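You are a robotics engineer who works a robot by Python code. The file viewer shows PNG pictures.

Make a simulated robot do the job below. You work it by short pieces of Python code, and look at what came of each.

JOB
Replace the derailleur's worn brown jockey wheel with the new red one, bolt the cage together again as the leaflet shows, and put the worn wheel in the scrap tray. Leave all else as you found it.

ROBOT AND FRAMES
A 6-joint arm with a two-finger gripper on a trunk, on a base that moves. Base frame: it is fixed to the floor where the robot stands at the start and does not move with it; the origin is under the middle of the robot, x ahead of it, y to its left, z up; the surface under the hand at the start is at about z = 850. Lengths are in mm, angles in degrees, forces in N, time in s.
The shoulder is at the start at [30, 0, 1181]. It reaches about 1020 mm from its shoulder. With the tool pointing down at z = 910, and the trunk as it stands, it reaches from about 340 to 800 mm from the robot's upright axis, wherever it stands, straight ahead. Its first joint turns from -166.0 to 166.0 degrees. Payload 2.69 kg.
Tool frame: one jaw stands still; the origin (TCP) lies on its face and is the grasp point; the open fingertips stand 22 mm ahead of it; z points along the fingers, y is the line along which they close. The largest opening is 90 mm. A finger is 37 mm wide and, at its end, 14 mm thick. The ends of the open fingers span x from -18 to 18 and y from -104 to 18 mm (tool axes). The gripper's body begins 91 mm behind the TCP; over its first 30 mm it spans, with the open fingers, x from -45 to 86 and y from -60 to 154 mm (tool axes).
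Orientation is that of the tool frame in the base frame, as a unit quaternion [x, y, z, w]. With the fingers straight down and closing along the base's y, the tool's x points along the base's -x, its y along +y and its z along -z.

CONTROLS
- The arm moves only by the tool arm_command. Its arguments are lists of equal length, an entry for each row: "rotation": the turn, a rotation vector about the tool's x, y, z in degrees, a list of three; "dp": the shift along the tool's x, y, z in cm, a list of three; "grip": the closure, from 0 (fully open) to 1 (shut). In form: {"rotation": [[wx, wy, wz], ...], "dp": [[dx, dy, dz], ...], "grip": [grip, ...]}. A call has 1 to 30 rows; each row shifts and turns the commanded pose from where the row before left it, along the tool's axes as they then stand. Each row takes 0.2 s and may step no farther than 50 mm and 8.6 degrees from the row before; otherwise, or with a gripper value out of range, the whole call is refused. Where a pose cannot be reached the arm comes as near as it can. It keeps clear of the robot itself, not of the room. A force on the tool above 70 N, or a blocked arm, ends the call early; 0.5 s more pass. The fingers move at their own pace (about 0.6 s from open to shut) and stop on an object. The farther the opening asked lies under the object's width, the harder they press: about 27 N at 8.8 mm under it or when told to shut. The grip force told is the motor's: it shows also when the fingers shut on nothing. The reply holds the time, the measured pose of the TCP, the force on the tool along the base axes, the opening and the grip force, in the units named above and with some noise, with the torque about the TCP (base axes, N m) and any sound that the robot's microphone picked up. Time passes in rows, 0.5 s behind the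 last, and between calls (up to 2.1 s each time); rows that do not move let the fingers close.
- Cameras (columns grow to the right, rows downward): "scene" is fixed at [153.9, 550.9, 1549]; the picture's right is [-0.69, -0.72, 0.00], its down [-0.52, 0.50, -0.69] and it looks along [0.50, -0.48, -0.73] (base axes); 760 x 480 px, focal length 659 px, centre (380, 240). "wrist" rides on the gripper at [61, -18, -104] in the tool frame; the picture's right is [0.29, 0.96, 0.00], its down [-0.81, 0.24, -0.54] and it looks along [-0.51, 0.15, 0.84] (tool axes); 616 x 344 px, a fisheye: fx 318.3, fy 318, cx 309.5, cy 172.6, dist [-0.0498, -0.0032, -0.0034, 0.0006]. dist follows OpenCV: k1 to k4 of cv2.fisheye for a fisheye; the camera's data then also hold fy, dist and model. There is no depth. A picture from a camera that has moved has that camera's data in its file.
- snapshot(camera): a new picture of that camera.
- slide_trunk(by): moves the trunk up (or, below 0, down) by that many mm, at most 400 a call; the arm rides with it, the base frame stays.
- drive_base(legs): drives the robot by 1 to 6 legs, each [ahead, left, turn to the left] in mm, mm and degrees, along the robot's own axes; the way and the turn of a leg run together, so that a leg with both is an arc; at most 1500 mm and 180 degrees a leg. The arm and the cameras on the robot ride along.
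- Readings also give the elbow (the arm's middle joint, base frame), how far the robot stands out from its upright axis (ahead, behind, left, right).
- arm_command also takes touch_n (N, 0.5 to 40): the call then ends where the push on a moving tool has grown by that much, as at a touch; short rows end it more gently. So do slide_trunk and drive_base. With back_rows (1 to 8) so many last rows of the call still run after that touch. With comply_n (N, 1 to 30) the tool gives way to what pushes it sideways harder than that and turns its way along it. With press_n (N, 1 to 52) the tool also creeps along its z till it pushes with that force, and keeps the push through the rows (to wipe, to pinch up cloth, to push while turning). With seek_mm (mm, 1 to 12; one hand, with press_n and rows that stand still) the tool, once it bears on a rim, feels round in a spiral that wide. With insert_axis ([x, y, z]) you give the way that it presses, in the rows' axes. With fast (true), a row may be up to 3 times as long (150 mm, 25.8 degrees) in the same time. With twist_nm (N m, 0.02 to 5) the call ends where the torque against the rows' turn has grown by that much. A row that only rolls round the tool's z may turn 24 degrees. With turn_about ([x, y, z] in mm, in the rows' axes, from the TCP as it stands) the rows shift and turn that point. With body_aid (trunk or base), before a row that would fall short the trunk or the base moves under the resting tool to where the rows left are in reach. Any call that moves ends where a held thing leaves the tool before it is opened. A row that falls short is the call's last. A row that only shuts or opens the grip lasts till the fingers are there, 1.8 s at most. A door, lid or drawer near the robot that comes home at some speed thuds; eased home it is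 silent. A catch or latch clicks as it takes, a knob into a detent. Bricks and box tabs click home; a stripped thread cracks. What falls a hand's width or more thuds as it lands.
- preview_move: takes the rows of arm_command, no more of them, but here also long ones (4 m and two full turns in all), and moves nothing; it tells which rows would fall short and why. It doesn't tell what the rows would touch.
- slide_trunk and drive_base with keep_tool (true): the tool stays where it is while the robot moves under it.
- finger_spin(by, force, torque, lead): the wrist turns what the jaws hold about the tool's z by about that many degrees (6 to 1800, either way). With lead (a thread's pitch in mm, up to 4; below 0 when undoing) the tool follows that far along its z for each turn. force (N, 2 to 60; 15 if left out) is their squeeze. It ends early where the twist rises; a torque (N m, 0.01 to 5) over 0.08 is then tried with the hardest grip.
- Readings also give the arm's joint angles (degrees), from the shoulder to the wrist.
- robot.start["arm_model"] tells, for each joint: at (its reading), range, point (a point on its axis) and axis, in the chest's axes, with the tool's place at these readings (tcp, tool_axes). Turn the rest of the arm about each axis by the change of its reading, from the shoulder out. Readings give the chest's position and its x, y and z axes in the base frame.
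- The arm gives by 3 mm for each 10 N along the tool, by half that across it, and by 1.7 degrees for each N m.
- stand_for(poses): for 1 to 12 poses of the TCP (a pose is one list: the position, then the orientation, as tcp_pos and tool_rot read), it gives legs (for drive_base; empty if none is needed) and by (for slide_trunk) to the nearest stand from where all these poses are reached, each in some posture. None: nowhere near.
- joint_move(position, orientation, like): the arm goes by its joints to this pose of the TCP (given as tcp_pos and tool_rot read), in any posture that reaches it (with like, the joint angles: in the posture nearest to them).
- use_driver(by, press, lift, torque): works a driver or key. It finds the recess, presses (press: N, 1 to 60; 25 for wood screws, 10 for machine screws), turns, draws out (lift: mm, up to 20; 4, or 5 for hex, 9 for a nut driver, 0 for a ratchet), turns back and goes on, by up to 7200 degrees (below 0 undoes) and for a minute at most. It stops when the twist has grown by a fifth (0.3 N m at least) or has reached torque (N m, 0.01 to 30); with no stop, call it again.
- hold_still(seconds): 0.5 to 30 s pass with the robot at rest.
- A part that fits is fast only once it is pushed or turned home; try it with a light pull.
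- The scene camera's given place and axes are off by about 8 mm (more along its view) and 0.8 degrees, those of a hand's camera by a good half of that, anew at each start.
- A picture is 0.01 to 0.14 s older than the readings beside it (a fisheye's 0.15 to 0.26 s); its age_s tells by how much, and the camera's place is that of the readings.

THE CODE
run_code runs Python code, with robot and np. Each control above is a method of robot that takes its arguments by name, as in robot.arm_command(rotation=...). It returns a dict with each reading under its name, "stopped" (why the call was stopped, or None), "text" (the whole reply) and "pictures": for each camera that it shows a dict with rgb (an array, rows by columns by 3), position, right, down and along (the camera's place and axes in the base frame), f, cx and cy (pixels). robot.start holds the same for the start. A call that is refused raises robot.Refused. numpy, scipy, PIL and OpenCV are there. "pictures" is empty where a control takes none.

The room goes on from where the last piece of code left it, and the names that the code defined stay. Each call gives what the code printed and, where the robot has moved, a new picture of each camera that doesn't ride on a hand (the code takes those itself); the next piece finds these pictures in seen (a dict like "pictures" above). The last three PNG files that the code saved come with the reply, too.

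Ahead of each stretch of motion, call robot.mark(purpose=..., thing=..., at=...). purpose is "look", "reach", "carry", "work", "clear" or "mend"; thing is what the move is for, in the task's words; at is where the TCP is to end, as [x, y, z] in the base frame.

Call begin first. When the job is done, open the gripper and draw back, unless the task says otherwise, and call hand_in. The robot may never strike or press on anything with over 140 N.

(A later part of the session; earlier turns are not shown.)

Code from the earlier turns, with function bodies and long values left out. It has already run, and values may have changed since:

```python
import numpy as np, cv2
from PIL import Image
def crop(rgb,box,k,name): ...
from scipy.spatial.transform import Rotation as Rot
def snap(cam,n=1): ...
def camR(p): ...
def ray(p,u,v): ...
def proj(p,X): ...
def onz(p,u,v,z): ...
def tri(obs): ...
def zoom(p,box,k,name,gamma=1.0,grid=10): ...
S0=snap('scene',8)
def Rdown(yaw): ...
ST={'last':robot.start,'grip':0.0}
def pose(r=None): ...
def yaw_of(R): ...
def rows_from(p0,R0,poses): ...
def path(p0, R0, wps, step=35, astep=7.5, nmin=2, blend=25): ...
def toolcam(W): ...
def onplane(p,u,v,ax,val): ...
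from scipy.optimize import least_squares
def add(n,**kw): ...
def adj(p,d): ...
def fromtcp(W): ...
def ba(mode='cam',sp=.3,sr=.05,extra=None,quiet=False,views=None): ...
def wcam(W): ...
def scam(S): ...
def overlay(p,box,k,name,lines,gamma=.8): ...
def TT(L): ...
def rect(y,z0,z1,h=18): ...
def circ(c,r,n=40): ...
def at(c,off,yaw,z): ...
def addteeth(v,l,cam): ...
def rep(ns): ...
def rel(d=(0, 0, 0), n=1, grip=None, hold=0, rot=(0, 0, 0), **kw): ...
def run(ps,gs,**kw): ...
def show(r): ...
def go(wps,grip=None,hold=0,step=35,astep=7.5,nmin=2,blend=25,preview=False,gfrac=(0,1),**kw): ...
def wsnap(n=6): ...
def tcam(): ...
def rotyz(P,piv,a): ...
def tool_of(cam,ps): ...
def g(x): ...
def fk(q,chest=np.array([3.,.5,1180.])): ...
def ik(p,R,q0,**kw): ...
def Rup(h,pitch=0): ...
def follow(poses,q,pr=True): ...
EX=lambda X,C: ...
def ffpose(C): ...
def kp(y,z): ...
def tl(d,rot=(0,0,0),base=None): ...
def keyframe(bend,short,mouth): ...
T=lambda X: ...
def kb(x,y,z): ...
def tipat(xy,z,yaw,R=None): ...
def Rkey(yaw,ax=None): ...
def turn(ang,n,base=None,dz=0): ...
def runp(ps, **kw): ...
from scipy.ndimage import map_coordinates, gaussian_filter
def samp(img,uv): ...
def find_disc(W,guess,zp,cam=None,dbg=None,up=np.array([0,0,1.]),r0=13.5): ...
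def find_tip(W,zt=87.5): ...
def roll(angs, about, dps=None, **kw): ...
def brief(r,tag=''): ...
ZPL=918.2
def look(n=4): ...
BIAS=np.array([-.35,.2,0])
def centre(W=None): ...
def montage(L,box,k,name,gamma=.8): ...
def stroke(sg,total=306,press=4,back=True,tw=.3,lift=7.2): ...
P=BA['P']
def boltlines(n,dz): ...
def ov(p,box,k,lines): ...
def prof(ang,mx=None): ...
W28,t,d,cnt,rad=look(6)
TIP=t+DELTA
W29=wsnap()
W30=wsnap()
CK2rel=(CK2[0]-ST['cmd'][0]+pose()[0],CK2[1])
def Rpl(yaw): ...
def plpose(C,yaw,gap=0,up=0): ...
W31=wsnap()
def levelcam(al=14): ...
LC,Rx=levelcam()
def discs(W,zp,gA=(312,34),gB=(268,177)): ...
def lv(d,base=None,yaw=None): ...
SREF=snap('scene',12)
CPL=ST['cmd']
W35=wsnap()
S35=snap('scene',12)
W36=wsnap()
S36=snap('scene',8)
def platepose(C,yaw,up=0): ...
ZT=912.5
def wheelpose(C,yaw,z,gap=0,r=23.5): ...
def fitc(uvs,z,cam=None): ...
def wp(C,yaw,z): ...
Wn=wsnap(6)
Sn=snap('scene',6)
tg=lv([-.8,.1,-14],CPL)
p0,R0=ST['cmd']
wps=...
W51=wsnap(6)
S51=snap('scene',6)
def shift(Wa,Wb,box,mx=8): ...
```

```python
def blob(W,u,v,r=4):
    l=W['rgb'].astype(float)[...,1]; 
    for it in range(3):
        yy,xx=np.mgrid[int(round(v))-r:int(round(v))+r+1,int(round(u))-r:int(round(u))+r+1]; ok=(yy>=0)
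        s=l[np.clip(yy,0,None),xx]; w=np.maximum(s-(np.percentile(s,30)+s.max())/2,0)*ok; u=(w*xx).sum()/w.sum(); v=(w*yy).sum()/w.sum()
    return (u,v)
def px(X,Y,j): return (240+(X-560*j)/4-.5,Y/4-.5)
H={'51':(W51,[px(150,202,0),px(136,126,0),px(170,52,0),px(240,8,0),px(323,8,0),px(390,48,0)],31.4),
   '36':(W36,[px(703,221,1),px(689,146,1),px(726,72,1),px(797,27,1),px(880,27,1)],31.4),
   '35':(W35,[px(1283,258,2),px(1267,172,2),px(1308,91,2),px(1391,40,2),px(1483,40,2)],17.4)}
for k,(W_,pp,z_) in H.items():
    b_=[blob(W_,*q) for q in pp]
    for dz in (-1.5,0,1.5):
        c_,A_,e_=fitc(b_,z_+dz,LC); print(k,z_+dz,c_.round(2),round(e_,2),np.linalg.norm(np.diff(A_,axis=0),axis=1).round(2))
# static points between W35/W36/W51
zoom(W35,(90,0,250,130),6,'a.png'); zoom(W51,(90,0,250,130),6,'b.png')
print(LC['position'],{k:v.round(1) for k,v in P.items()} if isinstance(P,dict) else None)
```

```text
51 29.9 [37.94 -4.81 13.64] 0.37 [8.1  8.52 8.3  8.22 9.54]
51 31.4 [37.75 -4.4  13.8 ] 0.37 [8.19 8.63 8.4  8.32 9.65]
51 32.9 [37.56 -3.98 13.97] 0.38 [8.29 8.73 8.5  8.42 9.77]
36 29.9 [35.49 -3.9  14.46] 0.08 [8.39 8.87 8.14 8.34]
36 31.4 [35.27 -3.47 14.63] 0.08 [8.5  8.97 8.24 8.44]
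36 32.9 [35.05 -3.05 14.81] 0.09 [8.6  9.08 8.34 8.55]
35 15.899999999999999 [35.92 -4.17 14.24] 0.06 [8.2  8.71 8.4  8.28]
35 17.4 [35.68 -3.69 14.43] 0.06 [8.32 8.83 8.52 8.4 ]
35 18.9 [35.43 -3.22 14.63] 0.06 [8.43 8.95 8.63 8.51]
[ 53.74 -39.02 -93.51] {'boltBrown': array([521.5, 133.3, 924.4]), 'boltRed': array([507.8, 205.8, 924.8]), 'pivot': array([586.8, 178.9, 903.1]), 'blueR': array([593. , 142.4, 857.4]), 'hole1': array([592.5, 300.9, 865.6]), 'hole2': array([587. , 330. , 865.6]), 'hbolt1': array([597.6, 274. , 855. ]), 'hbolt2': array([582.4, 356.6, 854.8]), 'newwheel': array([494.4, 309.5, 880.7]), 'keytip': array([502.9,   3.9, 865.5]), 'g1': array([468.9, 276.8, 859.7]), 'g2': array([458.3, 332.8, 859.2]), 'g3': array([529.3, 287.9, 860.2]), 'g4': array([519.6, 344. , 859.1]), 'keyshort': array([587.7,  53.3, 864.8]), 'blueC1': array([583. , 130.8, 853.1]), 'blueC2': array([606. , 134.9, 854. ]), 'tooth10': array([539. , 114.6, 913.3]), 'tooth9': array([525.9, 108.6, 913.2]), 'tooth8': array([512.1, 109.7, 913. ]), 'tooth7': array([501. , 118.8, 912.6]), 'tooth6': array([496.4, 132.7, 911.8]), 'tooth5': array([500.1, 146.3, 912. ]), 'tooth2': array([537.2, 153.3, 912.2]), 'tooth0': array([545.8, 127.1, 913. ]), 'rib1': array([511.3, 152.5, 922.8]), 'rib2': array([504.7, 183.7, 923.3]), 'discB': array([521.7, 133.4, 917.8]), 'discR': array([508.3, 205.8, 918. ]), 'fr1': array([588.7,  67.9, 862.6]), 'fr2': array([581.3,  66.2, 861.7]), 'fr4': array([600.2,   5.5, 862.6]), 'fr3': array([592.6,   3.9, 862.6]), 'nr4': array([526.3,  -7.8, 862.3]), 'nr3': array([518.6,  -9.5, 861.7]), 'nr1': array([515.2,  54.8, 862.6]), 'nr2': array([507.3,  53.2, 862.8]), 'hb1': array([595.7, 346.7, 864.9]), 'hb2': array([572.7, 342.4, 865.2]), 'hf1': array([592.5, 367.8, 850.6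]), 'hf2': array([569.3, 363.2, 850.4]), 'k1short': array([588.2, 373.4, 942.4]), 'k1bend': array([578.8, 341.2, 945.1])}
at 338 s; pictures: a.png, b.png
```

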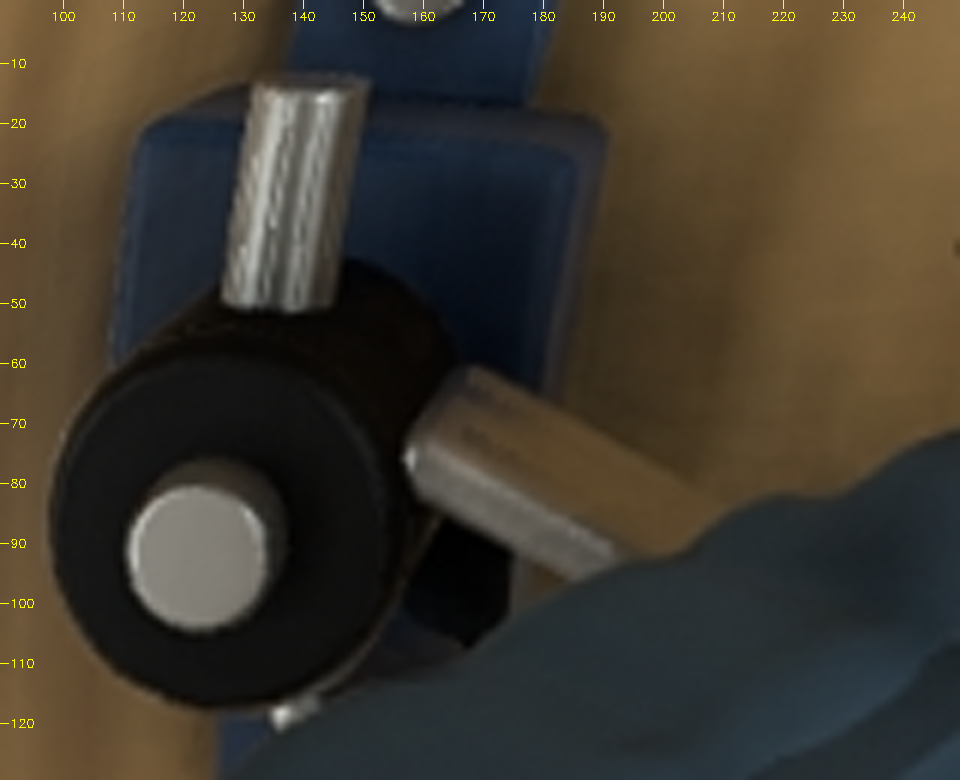

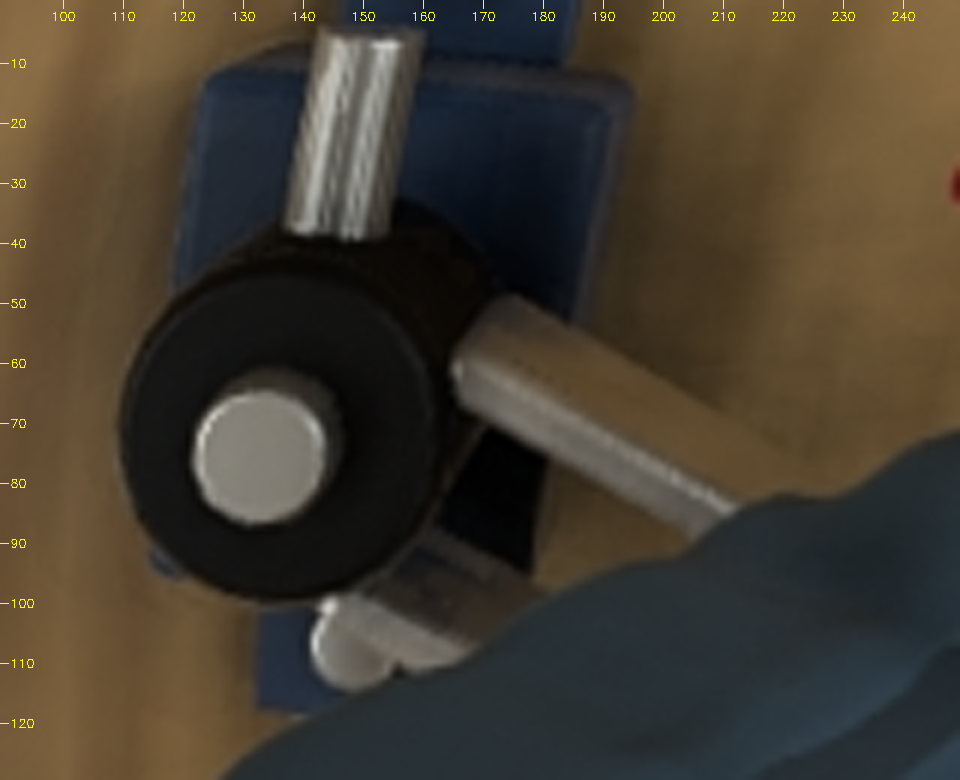

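```python
def warpfit(Wa,Wb,feats,x0):
    # feats: (box, plane z in level frame of Wa or None for distance d); x=(t,rotvec): point in b = Rx^-1 (p - t)
    A=gaussian_filter(Wa['rgb'].astype(float).mean(2),.9); B=gaussian_filter(Wb['rgb'].astype(float).mean(2),.9)
    D=[]
    for box,z_ in feats:
        x0_,y0_,x1_,y1_=box; yy,xx=np.mgrid[y0_:y1_,x0_:x1_]
        Q=np.array([onplane(LC,u,v,2,z_) for u,v in zip(xx.ravel(),yy.ravel())]); a=A[yy,xx].ravel(); D.append((Q,(a-a.mean())/a.std()))
    def f(x):
        o=[]
        for Q,a in D:
            uv=proj(LC,Rot.from_rotvec(np.radians(x[3:])).inv().apply(Q-x[:3])); b=map_coordinates(B,[uv[:,1],uv[:,0]],order=1,mode='nearest'); o.append(((b-b.mean())/b.std()-a)/np.sqrt(len(a)))
        return o
    o=least_squares(lambda x:np.concatenate(f(x)),x0,diff_step=None,x_scale=[1,1,1,.3,.3,.3])
    return o.x,[round(float(np.linalg.norm(e)),2) for e in f(o.x)]
zl=lambda z:11.7+918.2-z
feats=[((108,78,138,108),zl(903.1)),((126,10,152,30),zl(893)),((170,14,194,34),zl(877)),((155,66,190,92),zl(897)),((182,268,194,280),zl(859)),((150,297,200,340),zl(500)),((395,70,440,105),zl(150)),((376,30,388,80),zl(851.5)),((205,288,295,297),zl(851.5))]
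for nm,Wb,x0 in (('36',W36,[0,0,-14,0,0,0]),('51',W51,[-2,0,-14,0,0,0])):
    x_,e_=warpfit(W35,Wb,feats,np.array(x0,float)+.01); print(nm,x_.round(2),e_)
for nm,W_,uv,zz in (('35',W35,(122.5,92),26.8),('36',W36,(130.7,81.1),40.8),('51',W51,(132.8,75.5),40.8)):
    print(nm,onplane(LC,*uv,2,zz),onplane(LC,*uv,2,zz+1.5))
print(W35['pose'][0],W35['cmd'][0],W36['pose'][0],W51['pose'][0])
```

```text
36 [  0.     0.3  -14.71  -0.04   0.27   0.09] [0.12, 0.15, 0.22, 0.22, 0.26, 0.43, 0.91, 0.56, 0.32]
51 [ -2.25  -0.08 -15.55   0.04   0.37  -0.11] [0.11, 0.13, 0.35, 0.25, 0.47, 0.46, 0.96, 0.7, 0.49]
35 [  2.29 -74.94  26.8 ] [  1.65 -75.39  28.3 ]
36 [  1.99 -75.27  40.8 ] [  1.41 -75.68  42.3 ]
51 [  4.76 -74.46  40.8 ] [  4.22 -74.85  42.3 ]
[511.  167.3 930.3] [509.26 168.21 930.13] [511.9 167.6 943.9] [510.6 168.5 945.5]
at 338 s; pictures: none, as the robot has not moved
```

```python
r=go([lv([1.5,.2,9])],step=5,nmin=3,hold=2)
W52=wsnap(6)
feats=[((108,78,138,108),zl(903.1)),((126,10,152,30),zl(893)),((170,14,194,34),zl(877)),((155,66,190,92),zl(897)),((182,268,194,280),zl(859)),((150,297,200,340),zl(500)),((376,30,388,80),zl(851.5)),((205,288,295,297),zl(851.5))]
def where(Wb,x0):
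    x_,e_=warpfit(W35,Wb,feats,np.array(x0,float)+.01); Rr=Rot.from_rotvec(np.radians(x_[3:]))
    print(x_.round(2),e_); 
    for nm,q in (('A',[34.97,-2.52,11.7]),('B',[-39.72,-3.11,11.7])): print(nm,'seat in hand',Rr.inv().apply(np.array(q)-x_[:3]).round(2))
    print('discs',discs(Wb,11.7)); return x_
where(W52,[-.7,0,-6,0,0,0])
montage([W52,W35],(150,0,460,344),3,'b.png')
```

```text
t 339.2 pos [510.8 166.3 936.8] yaw 100.92 tilt [-13.23  -2.8 ] F [ 0.04  0.06 -0.29] Ftool [-0.05 -0.12  0.27] M [-0.02, -0.02, 0.02] w 14.9 gf 17.9 stop 
   cmd [509.1  167.47 935.13] yaw 100.87
[ 0.33 -0.24 -6.09 -0.3   0.16 -0.02] [0.1, 0.13, 0.21, 0.15, 0.3, 0.36, 0.35, 0.46]
A seat in hand [34.59 -2.36 17.87]
B seat in hand [-40.1   -2.98  17.66]
discs [(array([35.31, -2.61, 11.7 ]), 69, np.float64(13.507996546884968)), (None, 8, 9)]
at 339 s; pictures: scene, b.png
```

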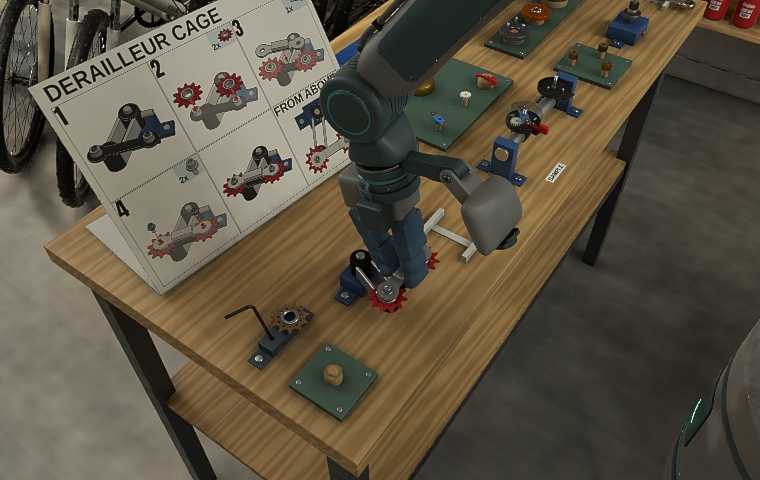

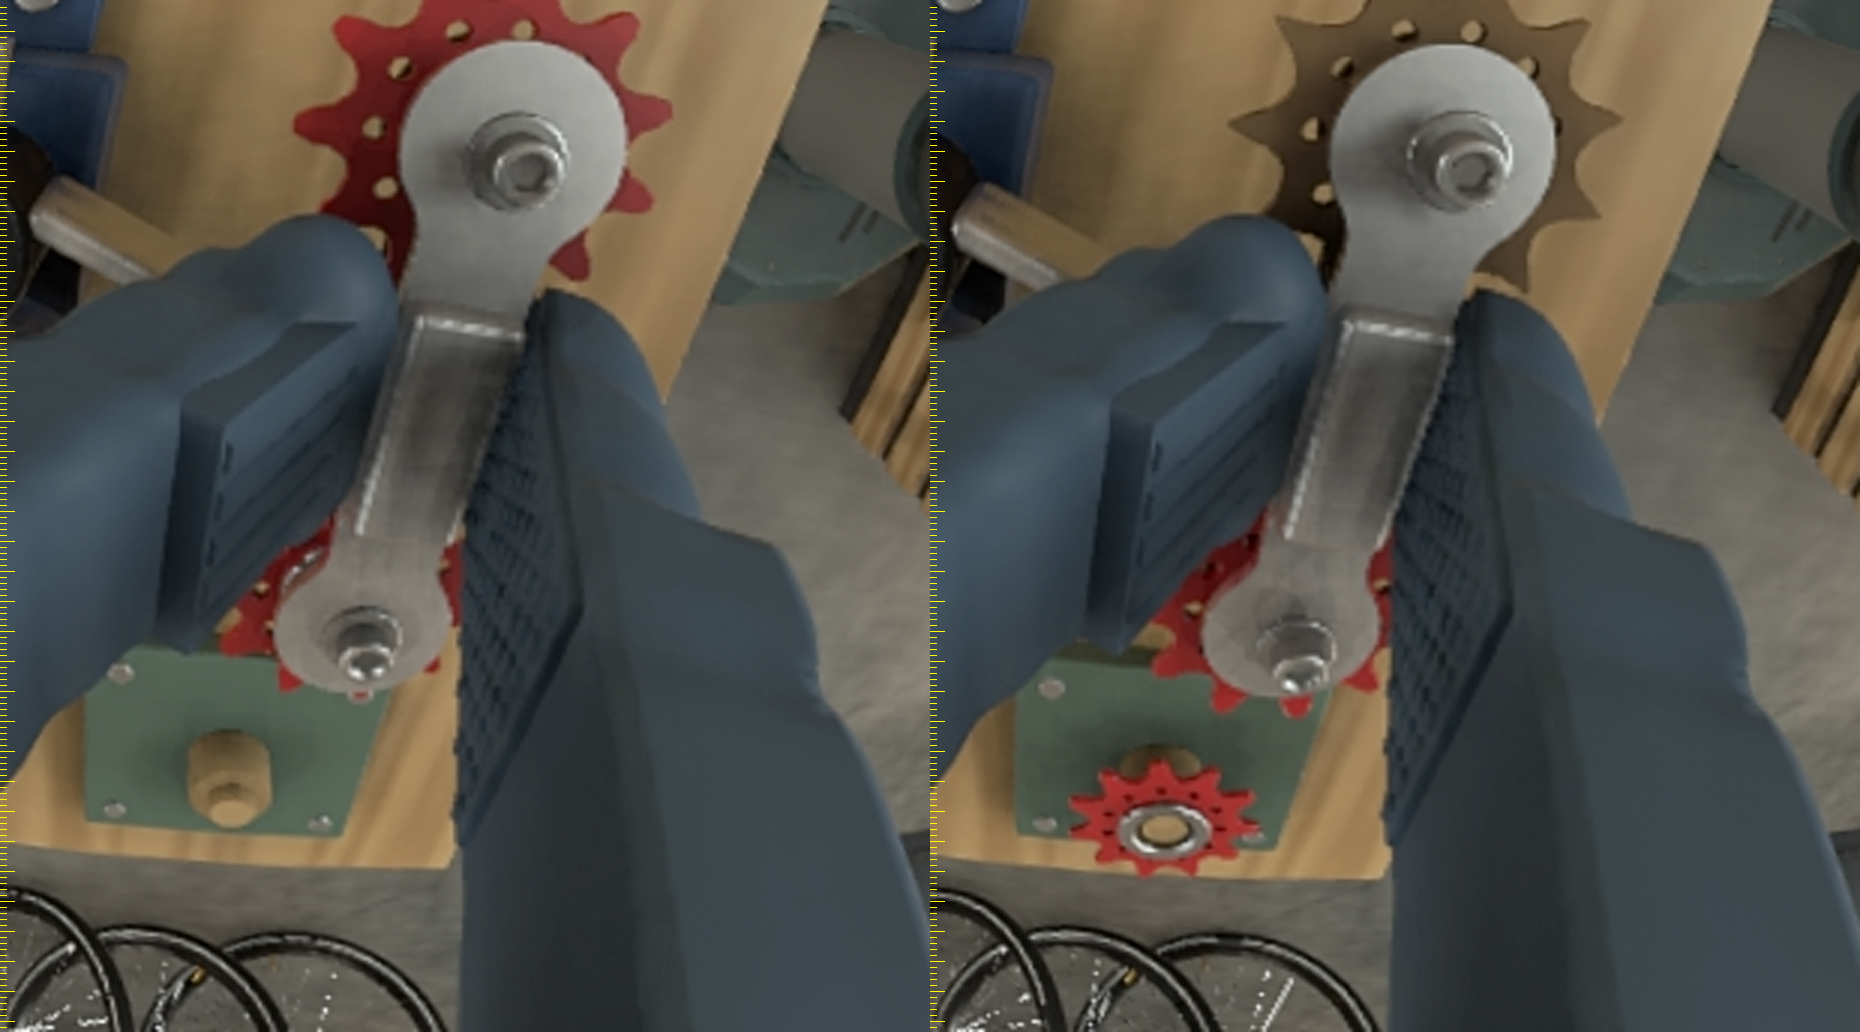

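```python
r=go([lv([-.5,.2,2]),lv([-.5,.2,8.5])],step=1.5,blend=0,touch_n=4)
W53=wsnap(6); S53=snap('scene',6)
where(W53,[0,0,0,0,0,0])
montage([W53,W35],(150,0,460,344),3,'b.png')
montage([S53,S35],(360,240,450,320),9,'a.png')
```

```text
t 341.1 pos [511.9 167.  931.1] yaw 100.93 tilt [-13.16  -2.72] F [-0.9 -0.4  1.1] Ftool [ 0.22  1.19 -0.84] M [0.06, 0.01, 0.0] w 14.8 gf 18.1 stop stopped in row 7: the force on the tool changed by as much as was aske
   cmd [508.81 167.92 931.11] yaw 100.87
[-0.31 -0.18 -0.29 -0.07 -0.04 -0.15] [0.05, 0.11, 0.17, 0.08, 0.31, 0.57, 0.32, 0.68]
A seat in hand [35.29 -2.27 11.96]
B seat in hand [-39.4   -3.05  12.01]
discs [(array([35.34, -2.42, 11.7 ]), 60, np.float64(13.556367292335738)), (None, 7, 9)]
at 341 s; pictures: scene, b.png, a.png
```

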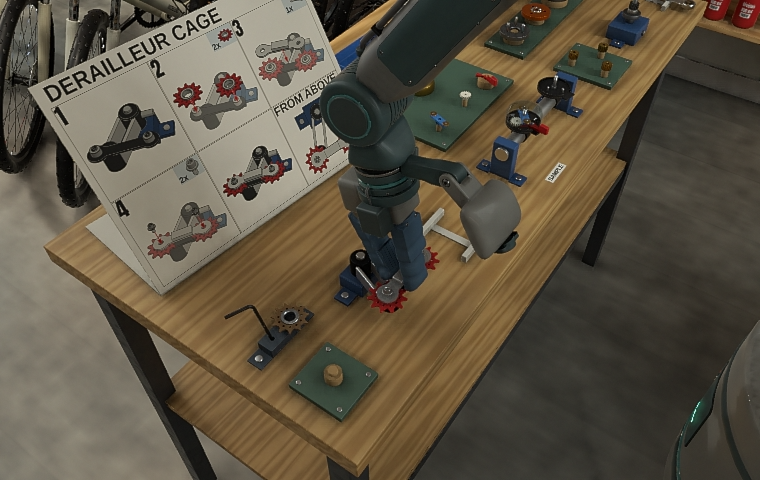

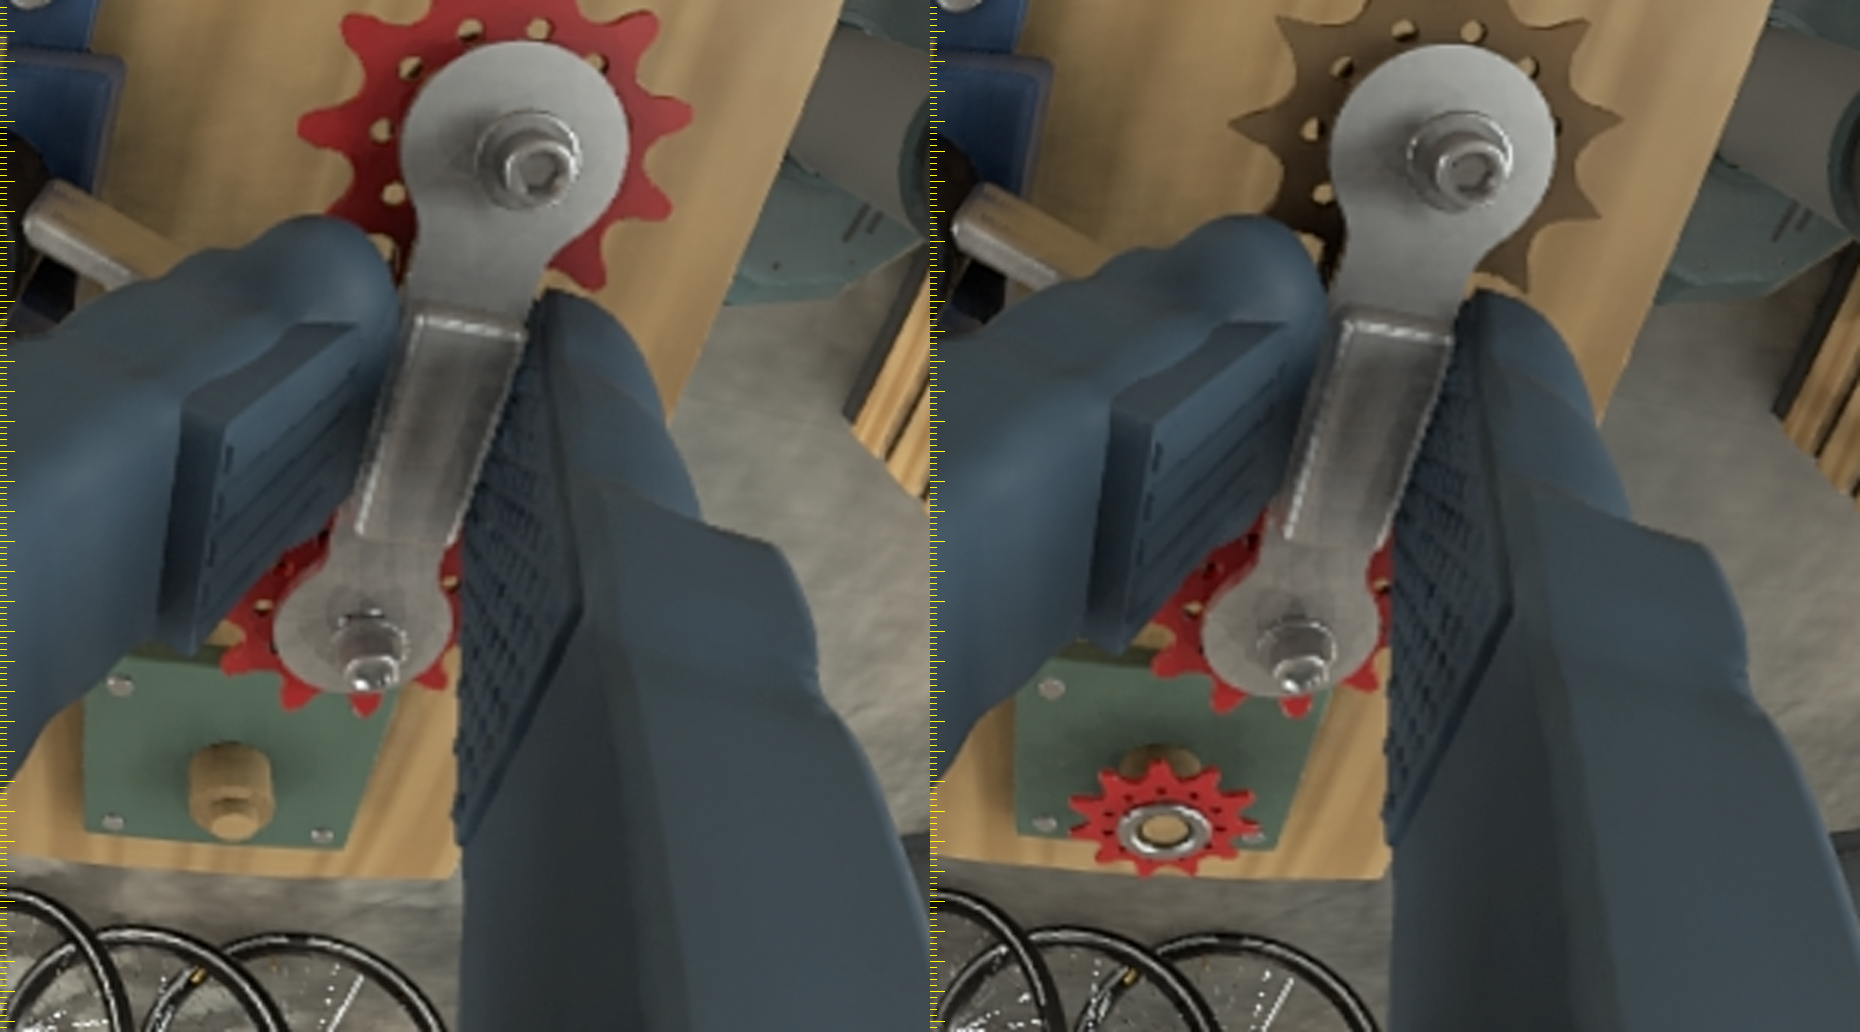

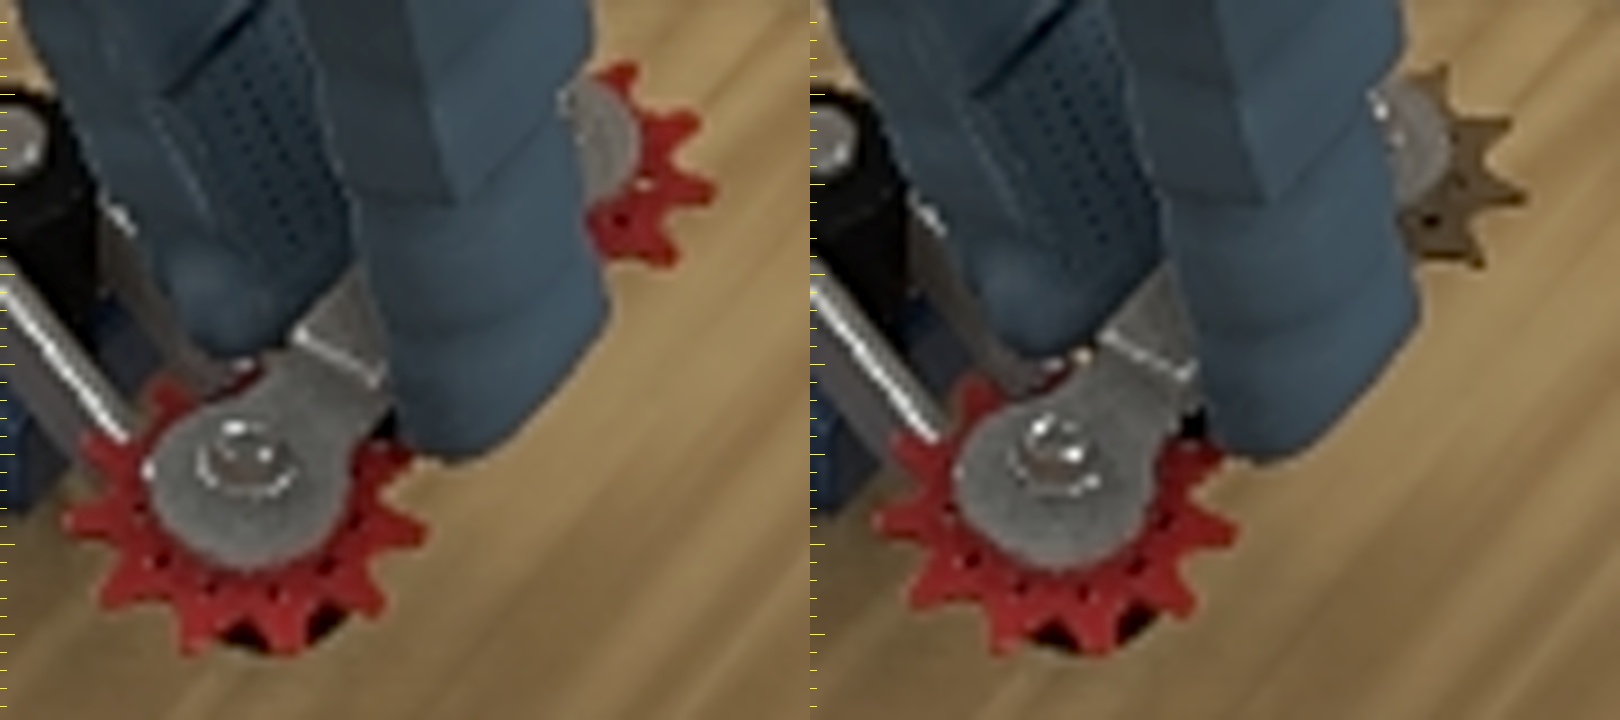

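```python
robot.mark(purpose='work',thing='outer cage plate (press home)',at=lv([0,0,1])[0].tolist())
r=go([lv([0,0,3.5])],step=.9,blend=0,touch_n=7,hold=1)
W54=wsnap(6); S54=snap('scene',6)
where(W54,[0,0,0,0,0,0])
montage([W54,W53,W35],(220,0,380,260),4,'b.png')
```

```text
t 342.9 pos [511.9 166.8 931. ] yaw 100.87 tilt [-12.94  -2.44] F [-1.3  0.7  1. ] Ftool [-0.93  1.34 -0.71] M [0.0, 0.01, -0.02] w 14.8 gf 17.8 stop stopped in row 7: the force on the tool changed by as much as was aske
   cmd [508.81 167.92 930.99] yaw 100.87
[-0.23 -0.32 -0.07 -0.   -0.15 -0.02] [0.08, 0.11, 0.12, 0.08, 0.27, 0.3, 0.3, 0.46]
A seat in hand [35.23 -2.19 11.68]
B seat in hand [-39.46  -2.8   11.88]
discs [(array([35.36, -2.41, 11.7 ]), 58, np.float64(13.542172699642148)), (None, 7, 9)]
at 343 s; pictures: scene, b.png
```

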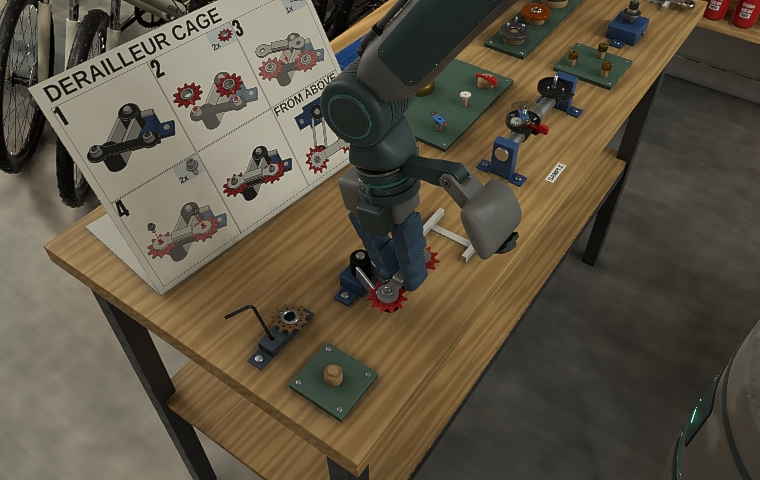

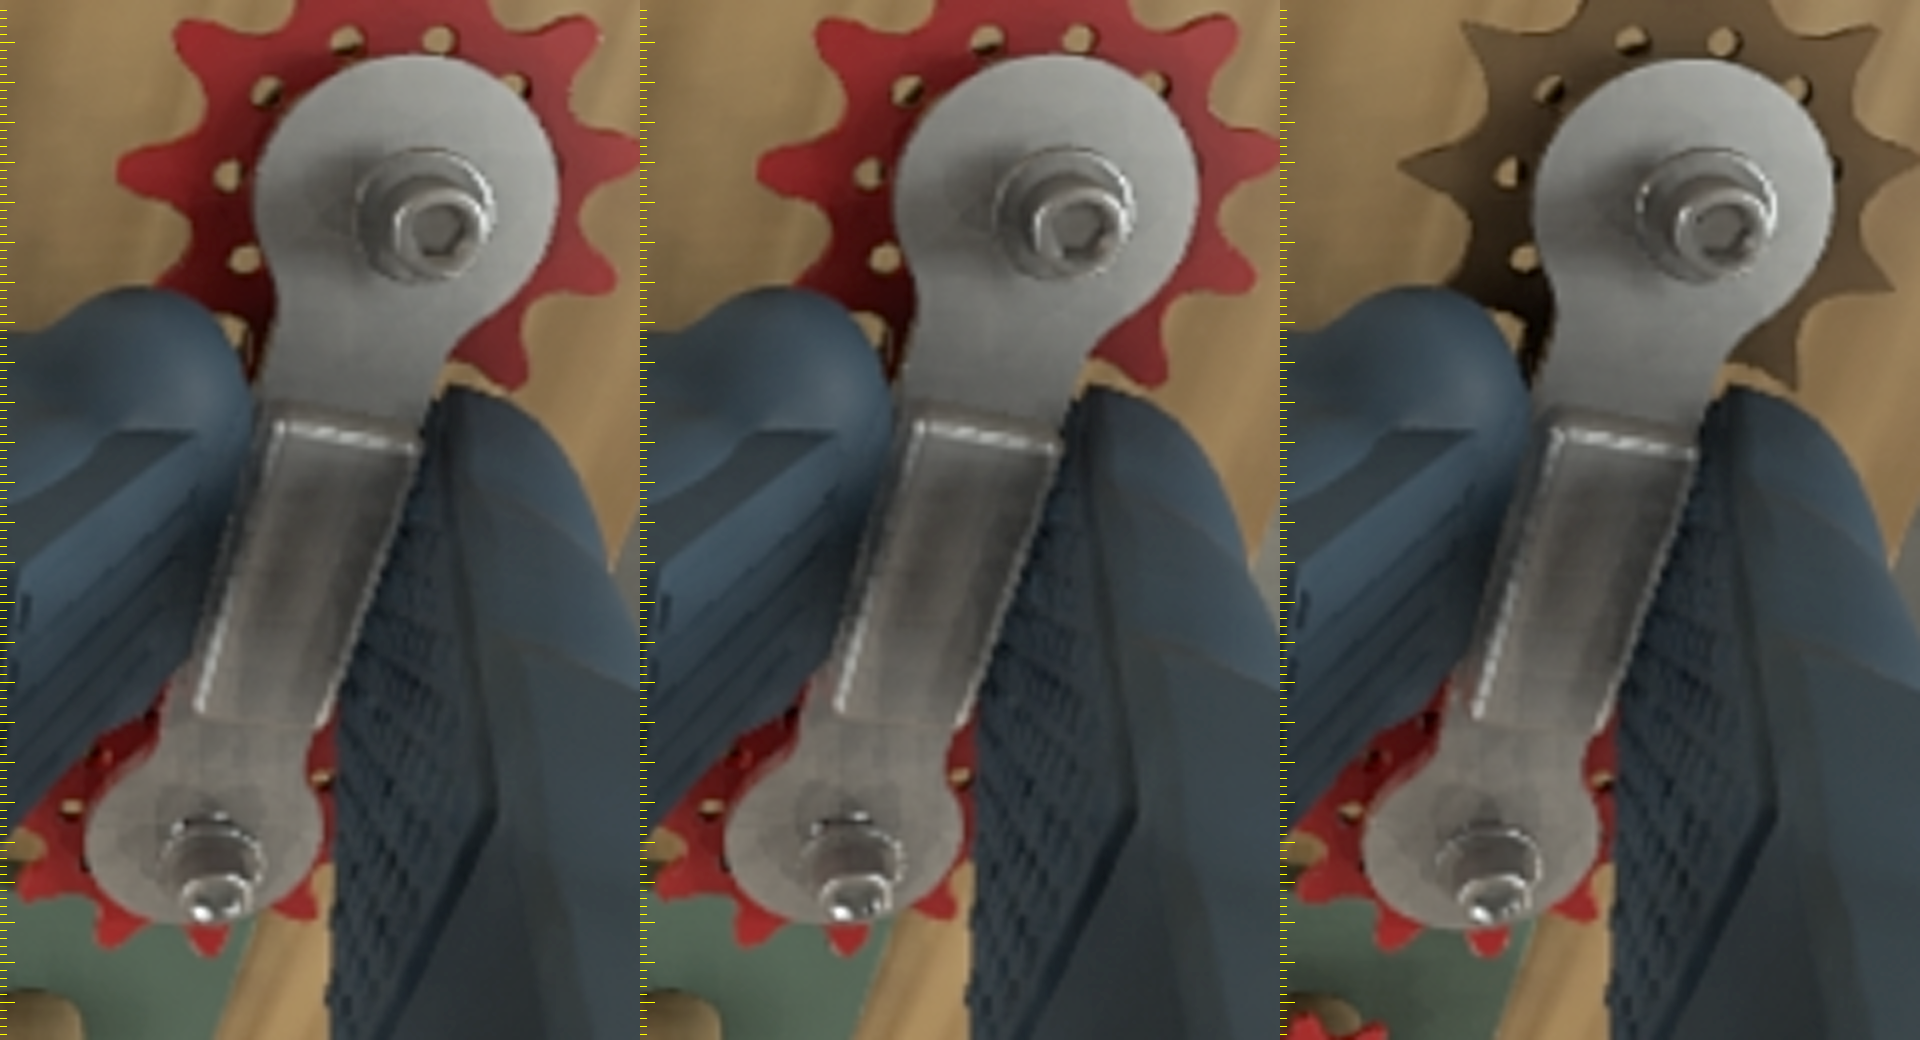

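```python
def pp(c): return (np.round(c[0],2),round(yaw_of(c[1]),2),np.degrees(c[1].apply([0,0,1])[:2]).round(2))
for n in ['CK1','CK2','CK2rel','CUP','CPICK','CPARK']: print(n,pp(globals()[n]))
for n in ['W28','W29','W30','W31']:
    w_=globals()[n]; print(n,pp(w_['cmd']) if 'cmd' in w_ else None,pp(w_['pose']) if 'pose' in w_ else None)
for n in ['PATH_RE','PATH_UP']:
    print(n); [print('  ',pp(c),c[1].apply([0,0,1]).round(2),c[1].apply([1,0,0]).round(2)) for c in globals()[n]]
Image.fromarray(np.concatenate([np.concatenate([W28['rgb'],W29['rgb']],1),np.concatenate([W30['rgb'],W31['rgb']],1)],0)).resize((1848,1032),Image.BICUBIC).save('a.png')
zoom(S54,(215,285,325,375),10,'b.png')
```

```text
CK1 (array([579.07, 346.17, 940.32]), np.float64(74.93), array([ 5.45, -6.82]))
CK2 (array([590.47, 347.18, 940.49]), np.float64(75.0), array([-1.73, -6.46]))
CK2rel (array([586.51, 346.04, 940.01]), np.float64(75.0), array([-1.73, -6.46]))
CUP (array([580.51, 334.76, 911.43]), np.float64(135.0), array([ 40.51, -40.51]))
CPICK (array([559.71,  15.44, 871.02]), np.float64(-169.3), array([  2.57, -13.62]))
CPARK (array([567.78, 292.24, 877.09]), np.float64(100.6), array([0., 0.]))
W28 (array([ 520.37,  133.97, 1032.8 ]), np.float64(175.0), array([0., 0.])) (array([ 516.9,  131.4, 1031.6]), np.float64(175.18), array([ 0.45, -0.25]))
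W29 (array([588.06, 337.27, 962.61]), np.float64(75.0), array([0., 0.])) (array([585.3, 336. , 962.1]), np.float64(74.89), array([ 0.55, -0.15]))
W30 (array([588.97, 353.14, 986.18]), np.float64(75.0), array([-1.73, -6.46])) (array([585. , 352. , 985.7]), np.float64(75.04), array([-1.62, -6.72]))
W31 (array([509.82, 169.54, 954.43]), np.float64(100.87), array([-13.61,  -2.61])) (array([512.1, 169.6, 955.2]), np.float64(100.77), array([-13.16,  -2.7 ]))
PATH_RE
   (array([550.81, 361.63, 919.43]), np.float64(135.0), array([ 40.51, -40.51])) [ 0.71 -0.71  0.  ] [-0.  0.  1.]
   (array([529.6 , 382.84, 919.43]), np.float64(135.0), array([ 40.51, -40.51])) [ 0.71 -0.71  0.  ] [-0.  0.  1.]
   (array([518., 383., 952.]), np.float64(125.68), array([ 32.94, -45.08])) [ 0.57 -0.79 -0.22] [ 0.1  -0.2   0.97]
   (array([515., 378., 985.]), np.float64(116.26), array([ 24.3 , -45.17])) [ 0.42 -0.79 -0.45] [ 0.14 -0.43  0.89]
   (array([ 524.,  370., 1008.]), np.float64(106.54), array([ 16.01, -40.69])) [ 0.28 -0.71 -0.65] [ 0.11 -0.64  0.76]
   (array([ 540.,  363., 1018.]), np.float64(96.42), array([  9.43, -32.17])) [ 0.16 -0.56 -0.81] [ 0.02 -0.82  0.57]
   (array([ 558.,  357., 1015.]), np.float64(85.85), array([  5.62, -20.7 ])) [ 0.1  -0.36 -0.93] [-0.11 -0.93  0.35]
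   (array([574.08, 353.48, 999.81]), np.float64(74.93), array([ 5.18, -7.78])) [ 0.09 -0.14 -0.99] [-0.27 -0.96  0.11]
   (array([574.08, 353.48, 979.81]), np.float64(74.93), array([ 5.18, -7.78])) [ 0.09 -0.14 -0.99] [-0.27 -0.96  0.11]
PATH_UP
   (array([559.71,  15.44, 966.02]), np.float64(-169.3), array([  2.57, -13.62])) [ 0.04 -0.24 -0.97] [0.98 0.19 0.  ]
   (array([561.22,  39.21, 975.66]), np.float64(-174.74), array([  0.55, -21.08])) [ 0.01 -0.37 -0.93] [ 1.    0.08 -0.02]
   (array([566.7 ,  62.9 , 979.84]), np.float64(178.45), array([  1.31, -29.06])) [ 0.02 -0.51 -0.86] [ 1.   -0.01  0.03]
   (array([575.73,  89.8 , 984.05]), np.float64(168.43), array([  4.79, -36.51])) [ 0.08 -0.64 -0.77] [ 0.98 -0.07  0.16]
   (array([586.52, 122.82, 988.12]), np.float64(154.45), array([ 10.6 , -42.43])) [ 0.19 -0.74 -0.65] [ 0.93 -0.08  0.36]
   (array([596.18, 163.95, 991.36]), np.float64(140.16), array([ 18.03, -46.07])) [ 0.31 -0.8  -0.5 ] [ 0.81 -0.05  0.58]
   (array([601.12, 213.92, 992.82]), np.float64(131.41), array([ 26.16, -46.97])) [ 0.46 -0.82 -0.35] [0.61 0.   0.79]
   (array([597.54, 272.01, 991.15]), np.float64(129.99), array([ 33.97, -45.03])) [ 0.59 -0.79 -0.18] [0.33 0.04 0.94]
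   (array([582.02, 336.02, 979.5 ]), np.float64(135.0), array([ 40.51, -40.51])) [ 0.71 -0.71  0.  ] [-0.  0.  1.]
   (array([582.02, 336.02, 939.5 ]), np.float64(135.0), array([ 40.51, -40.51])) [ 0.71 -0.71  0.  ] [-0.  0.  1.]
at 343 s; pictures: a.png, b.png
```

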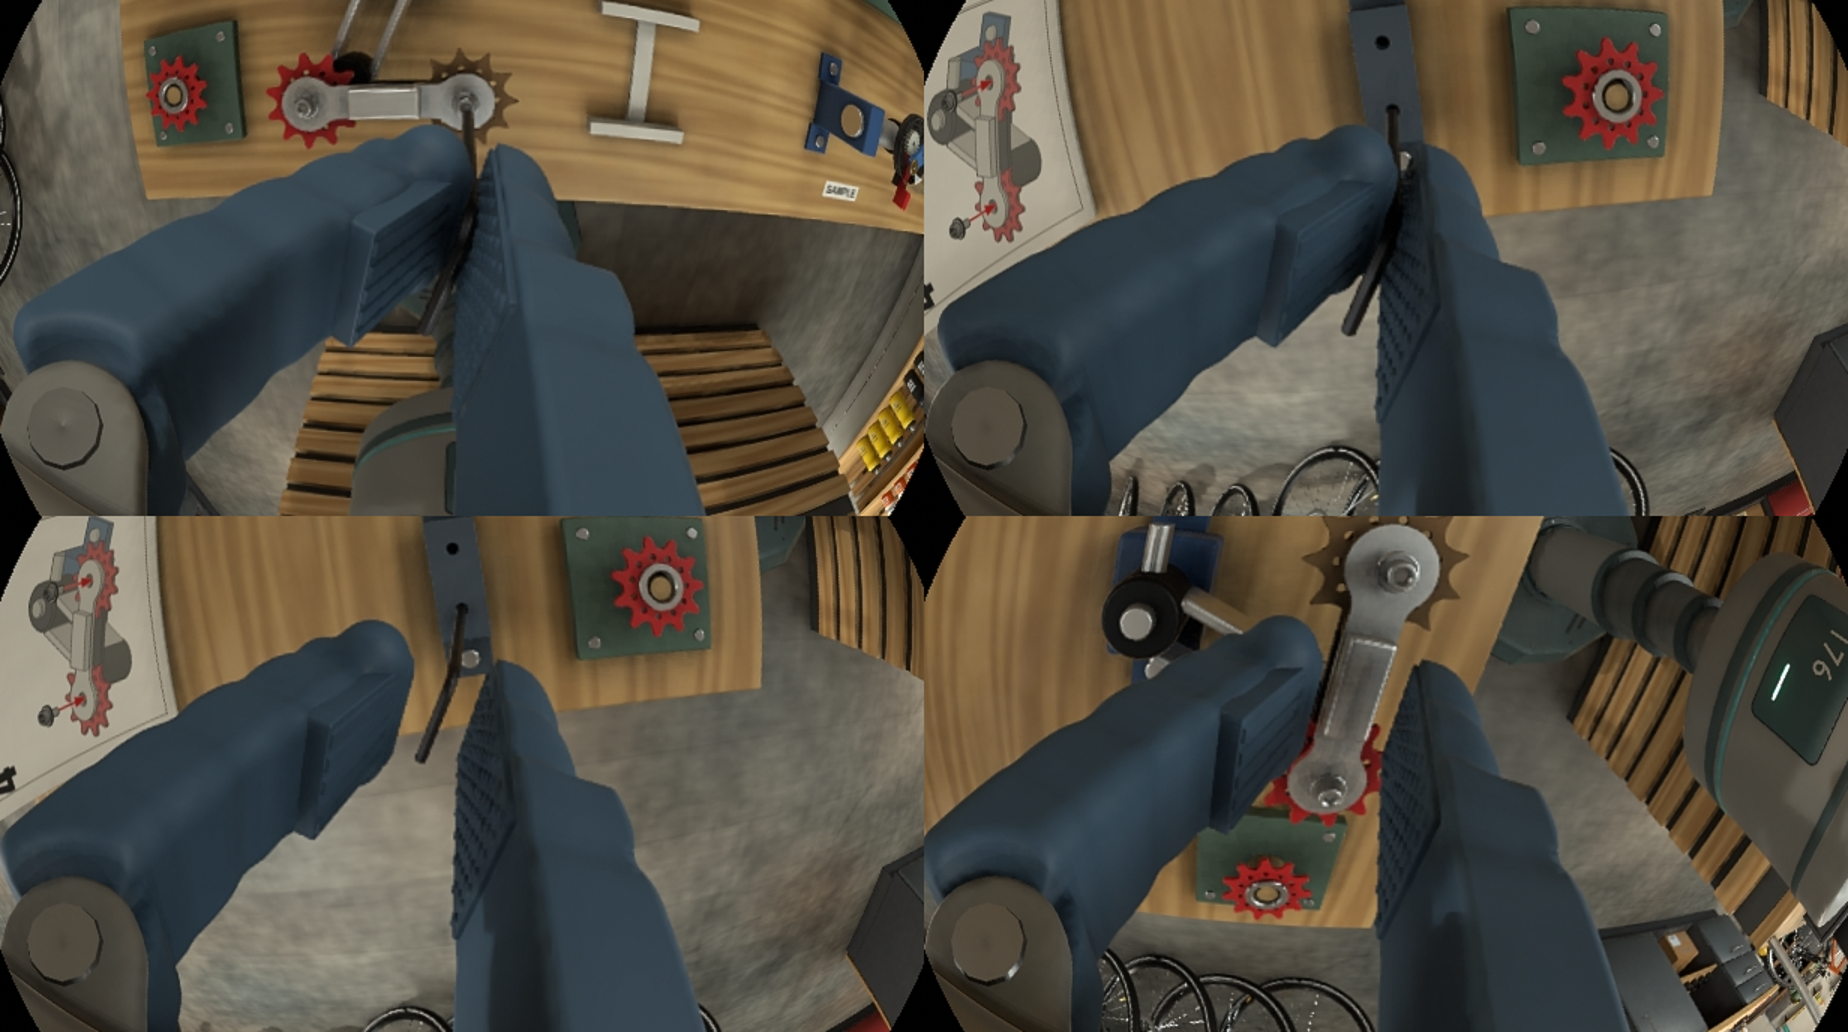

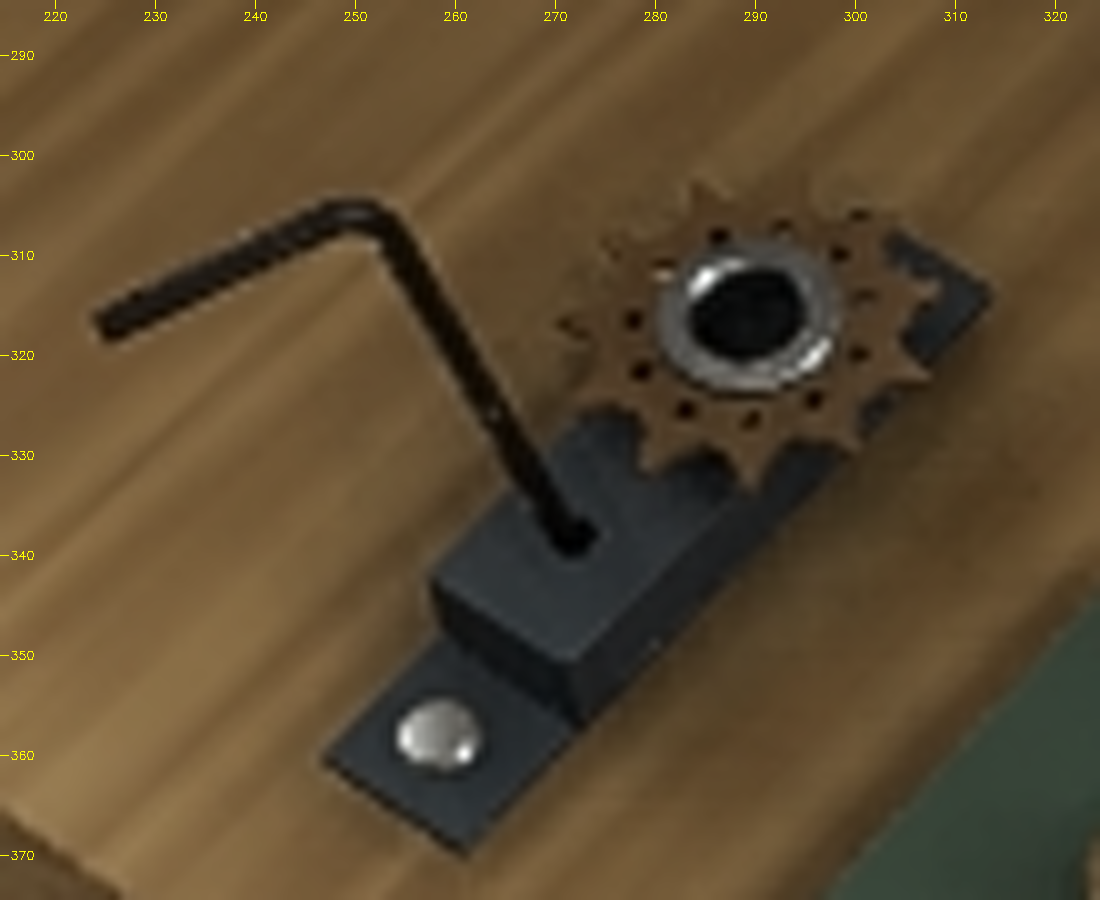

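```python
robot.mark(purpose='clear',thing='outer cage plate',at=lv([0,1.8,-30])[0].tolist())
c0=ST['cmd']
r=run([c0,c0],[.775,.775],quiet=True); brief(r)
hv=W30['cmd']
robot.mark(purpose='reach',thing='hex key',at=CK2rel[0].tolist())
a1=lv([0,1.8,-1],c0); a2=lv([0,1.8,-30],c0)
ps=[a1]+path(a1[0],a1[1],[a2,(np.array([530,215,990.]),Rpl(95)),(np.array([582,335,1002.]),hv[1]),hv],step=28,astep=7,blend=18)
ps+= [ps[-1]]*1
r=run(ps,.775)
W55=wsnap(6); S55=snap('scene',6)
montage([W55,W30],(240,0,380,190),6,'b.png')
montage([S55,SREF,S0],(360,235,450,320),7,'a.png')
```

```text
t 344 z 931.0 yaw 101 tilt [-13.2  -2.6] F [-2.8, -0.5, 1.6] Mz 0.0 w 19.7  []
t 346.7 pos [592.  352.7 985.8] yaw 75.06 tilt [-1.09 -6.46] F [ 0.2 -0.3  0.5] Ftool [ 0.29 -0.28 -0.47] M [0.0, 0.02, -0.03] w 19.7 gf 0.0 stop 
   cmd [588.97 353.14 986.18] yaw 75.00
at 347 s; pictures: scene, b.png, a.png
```

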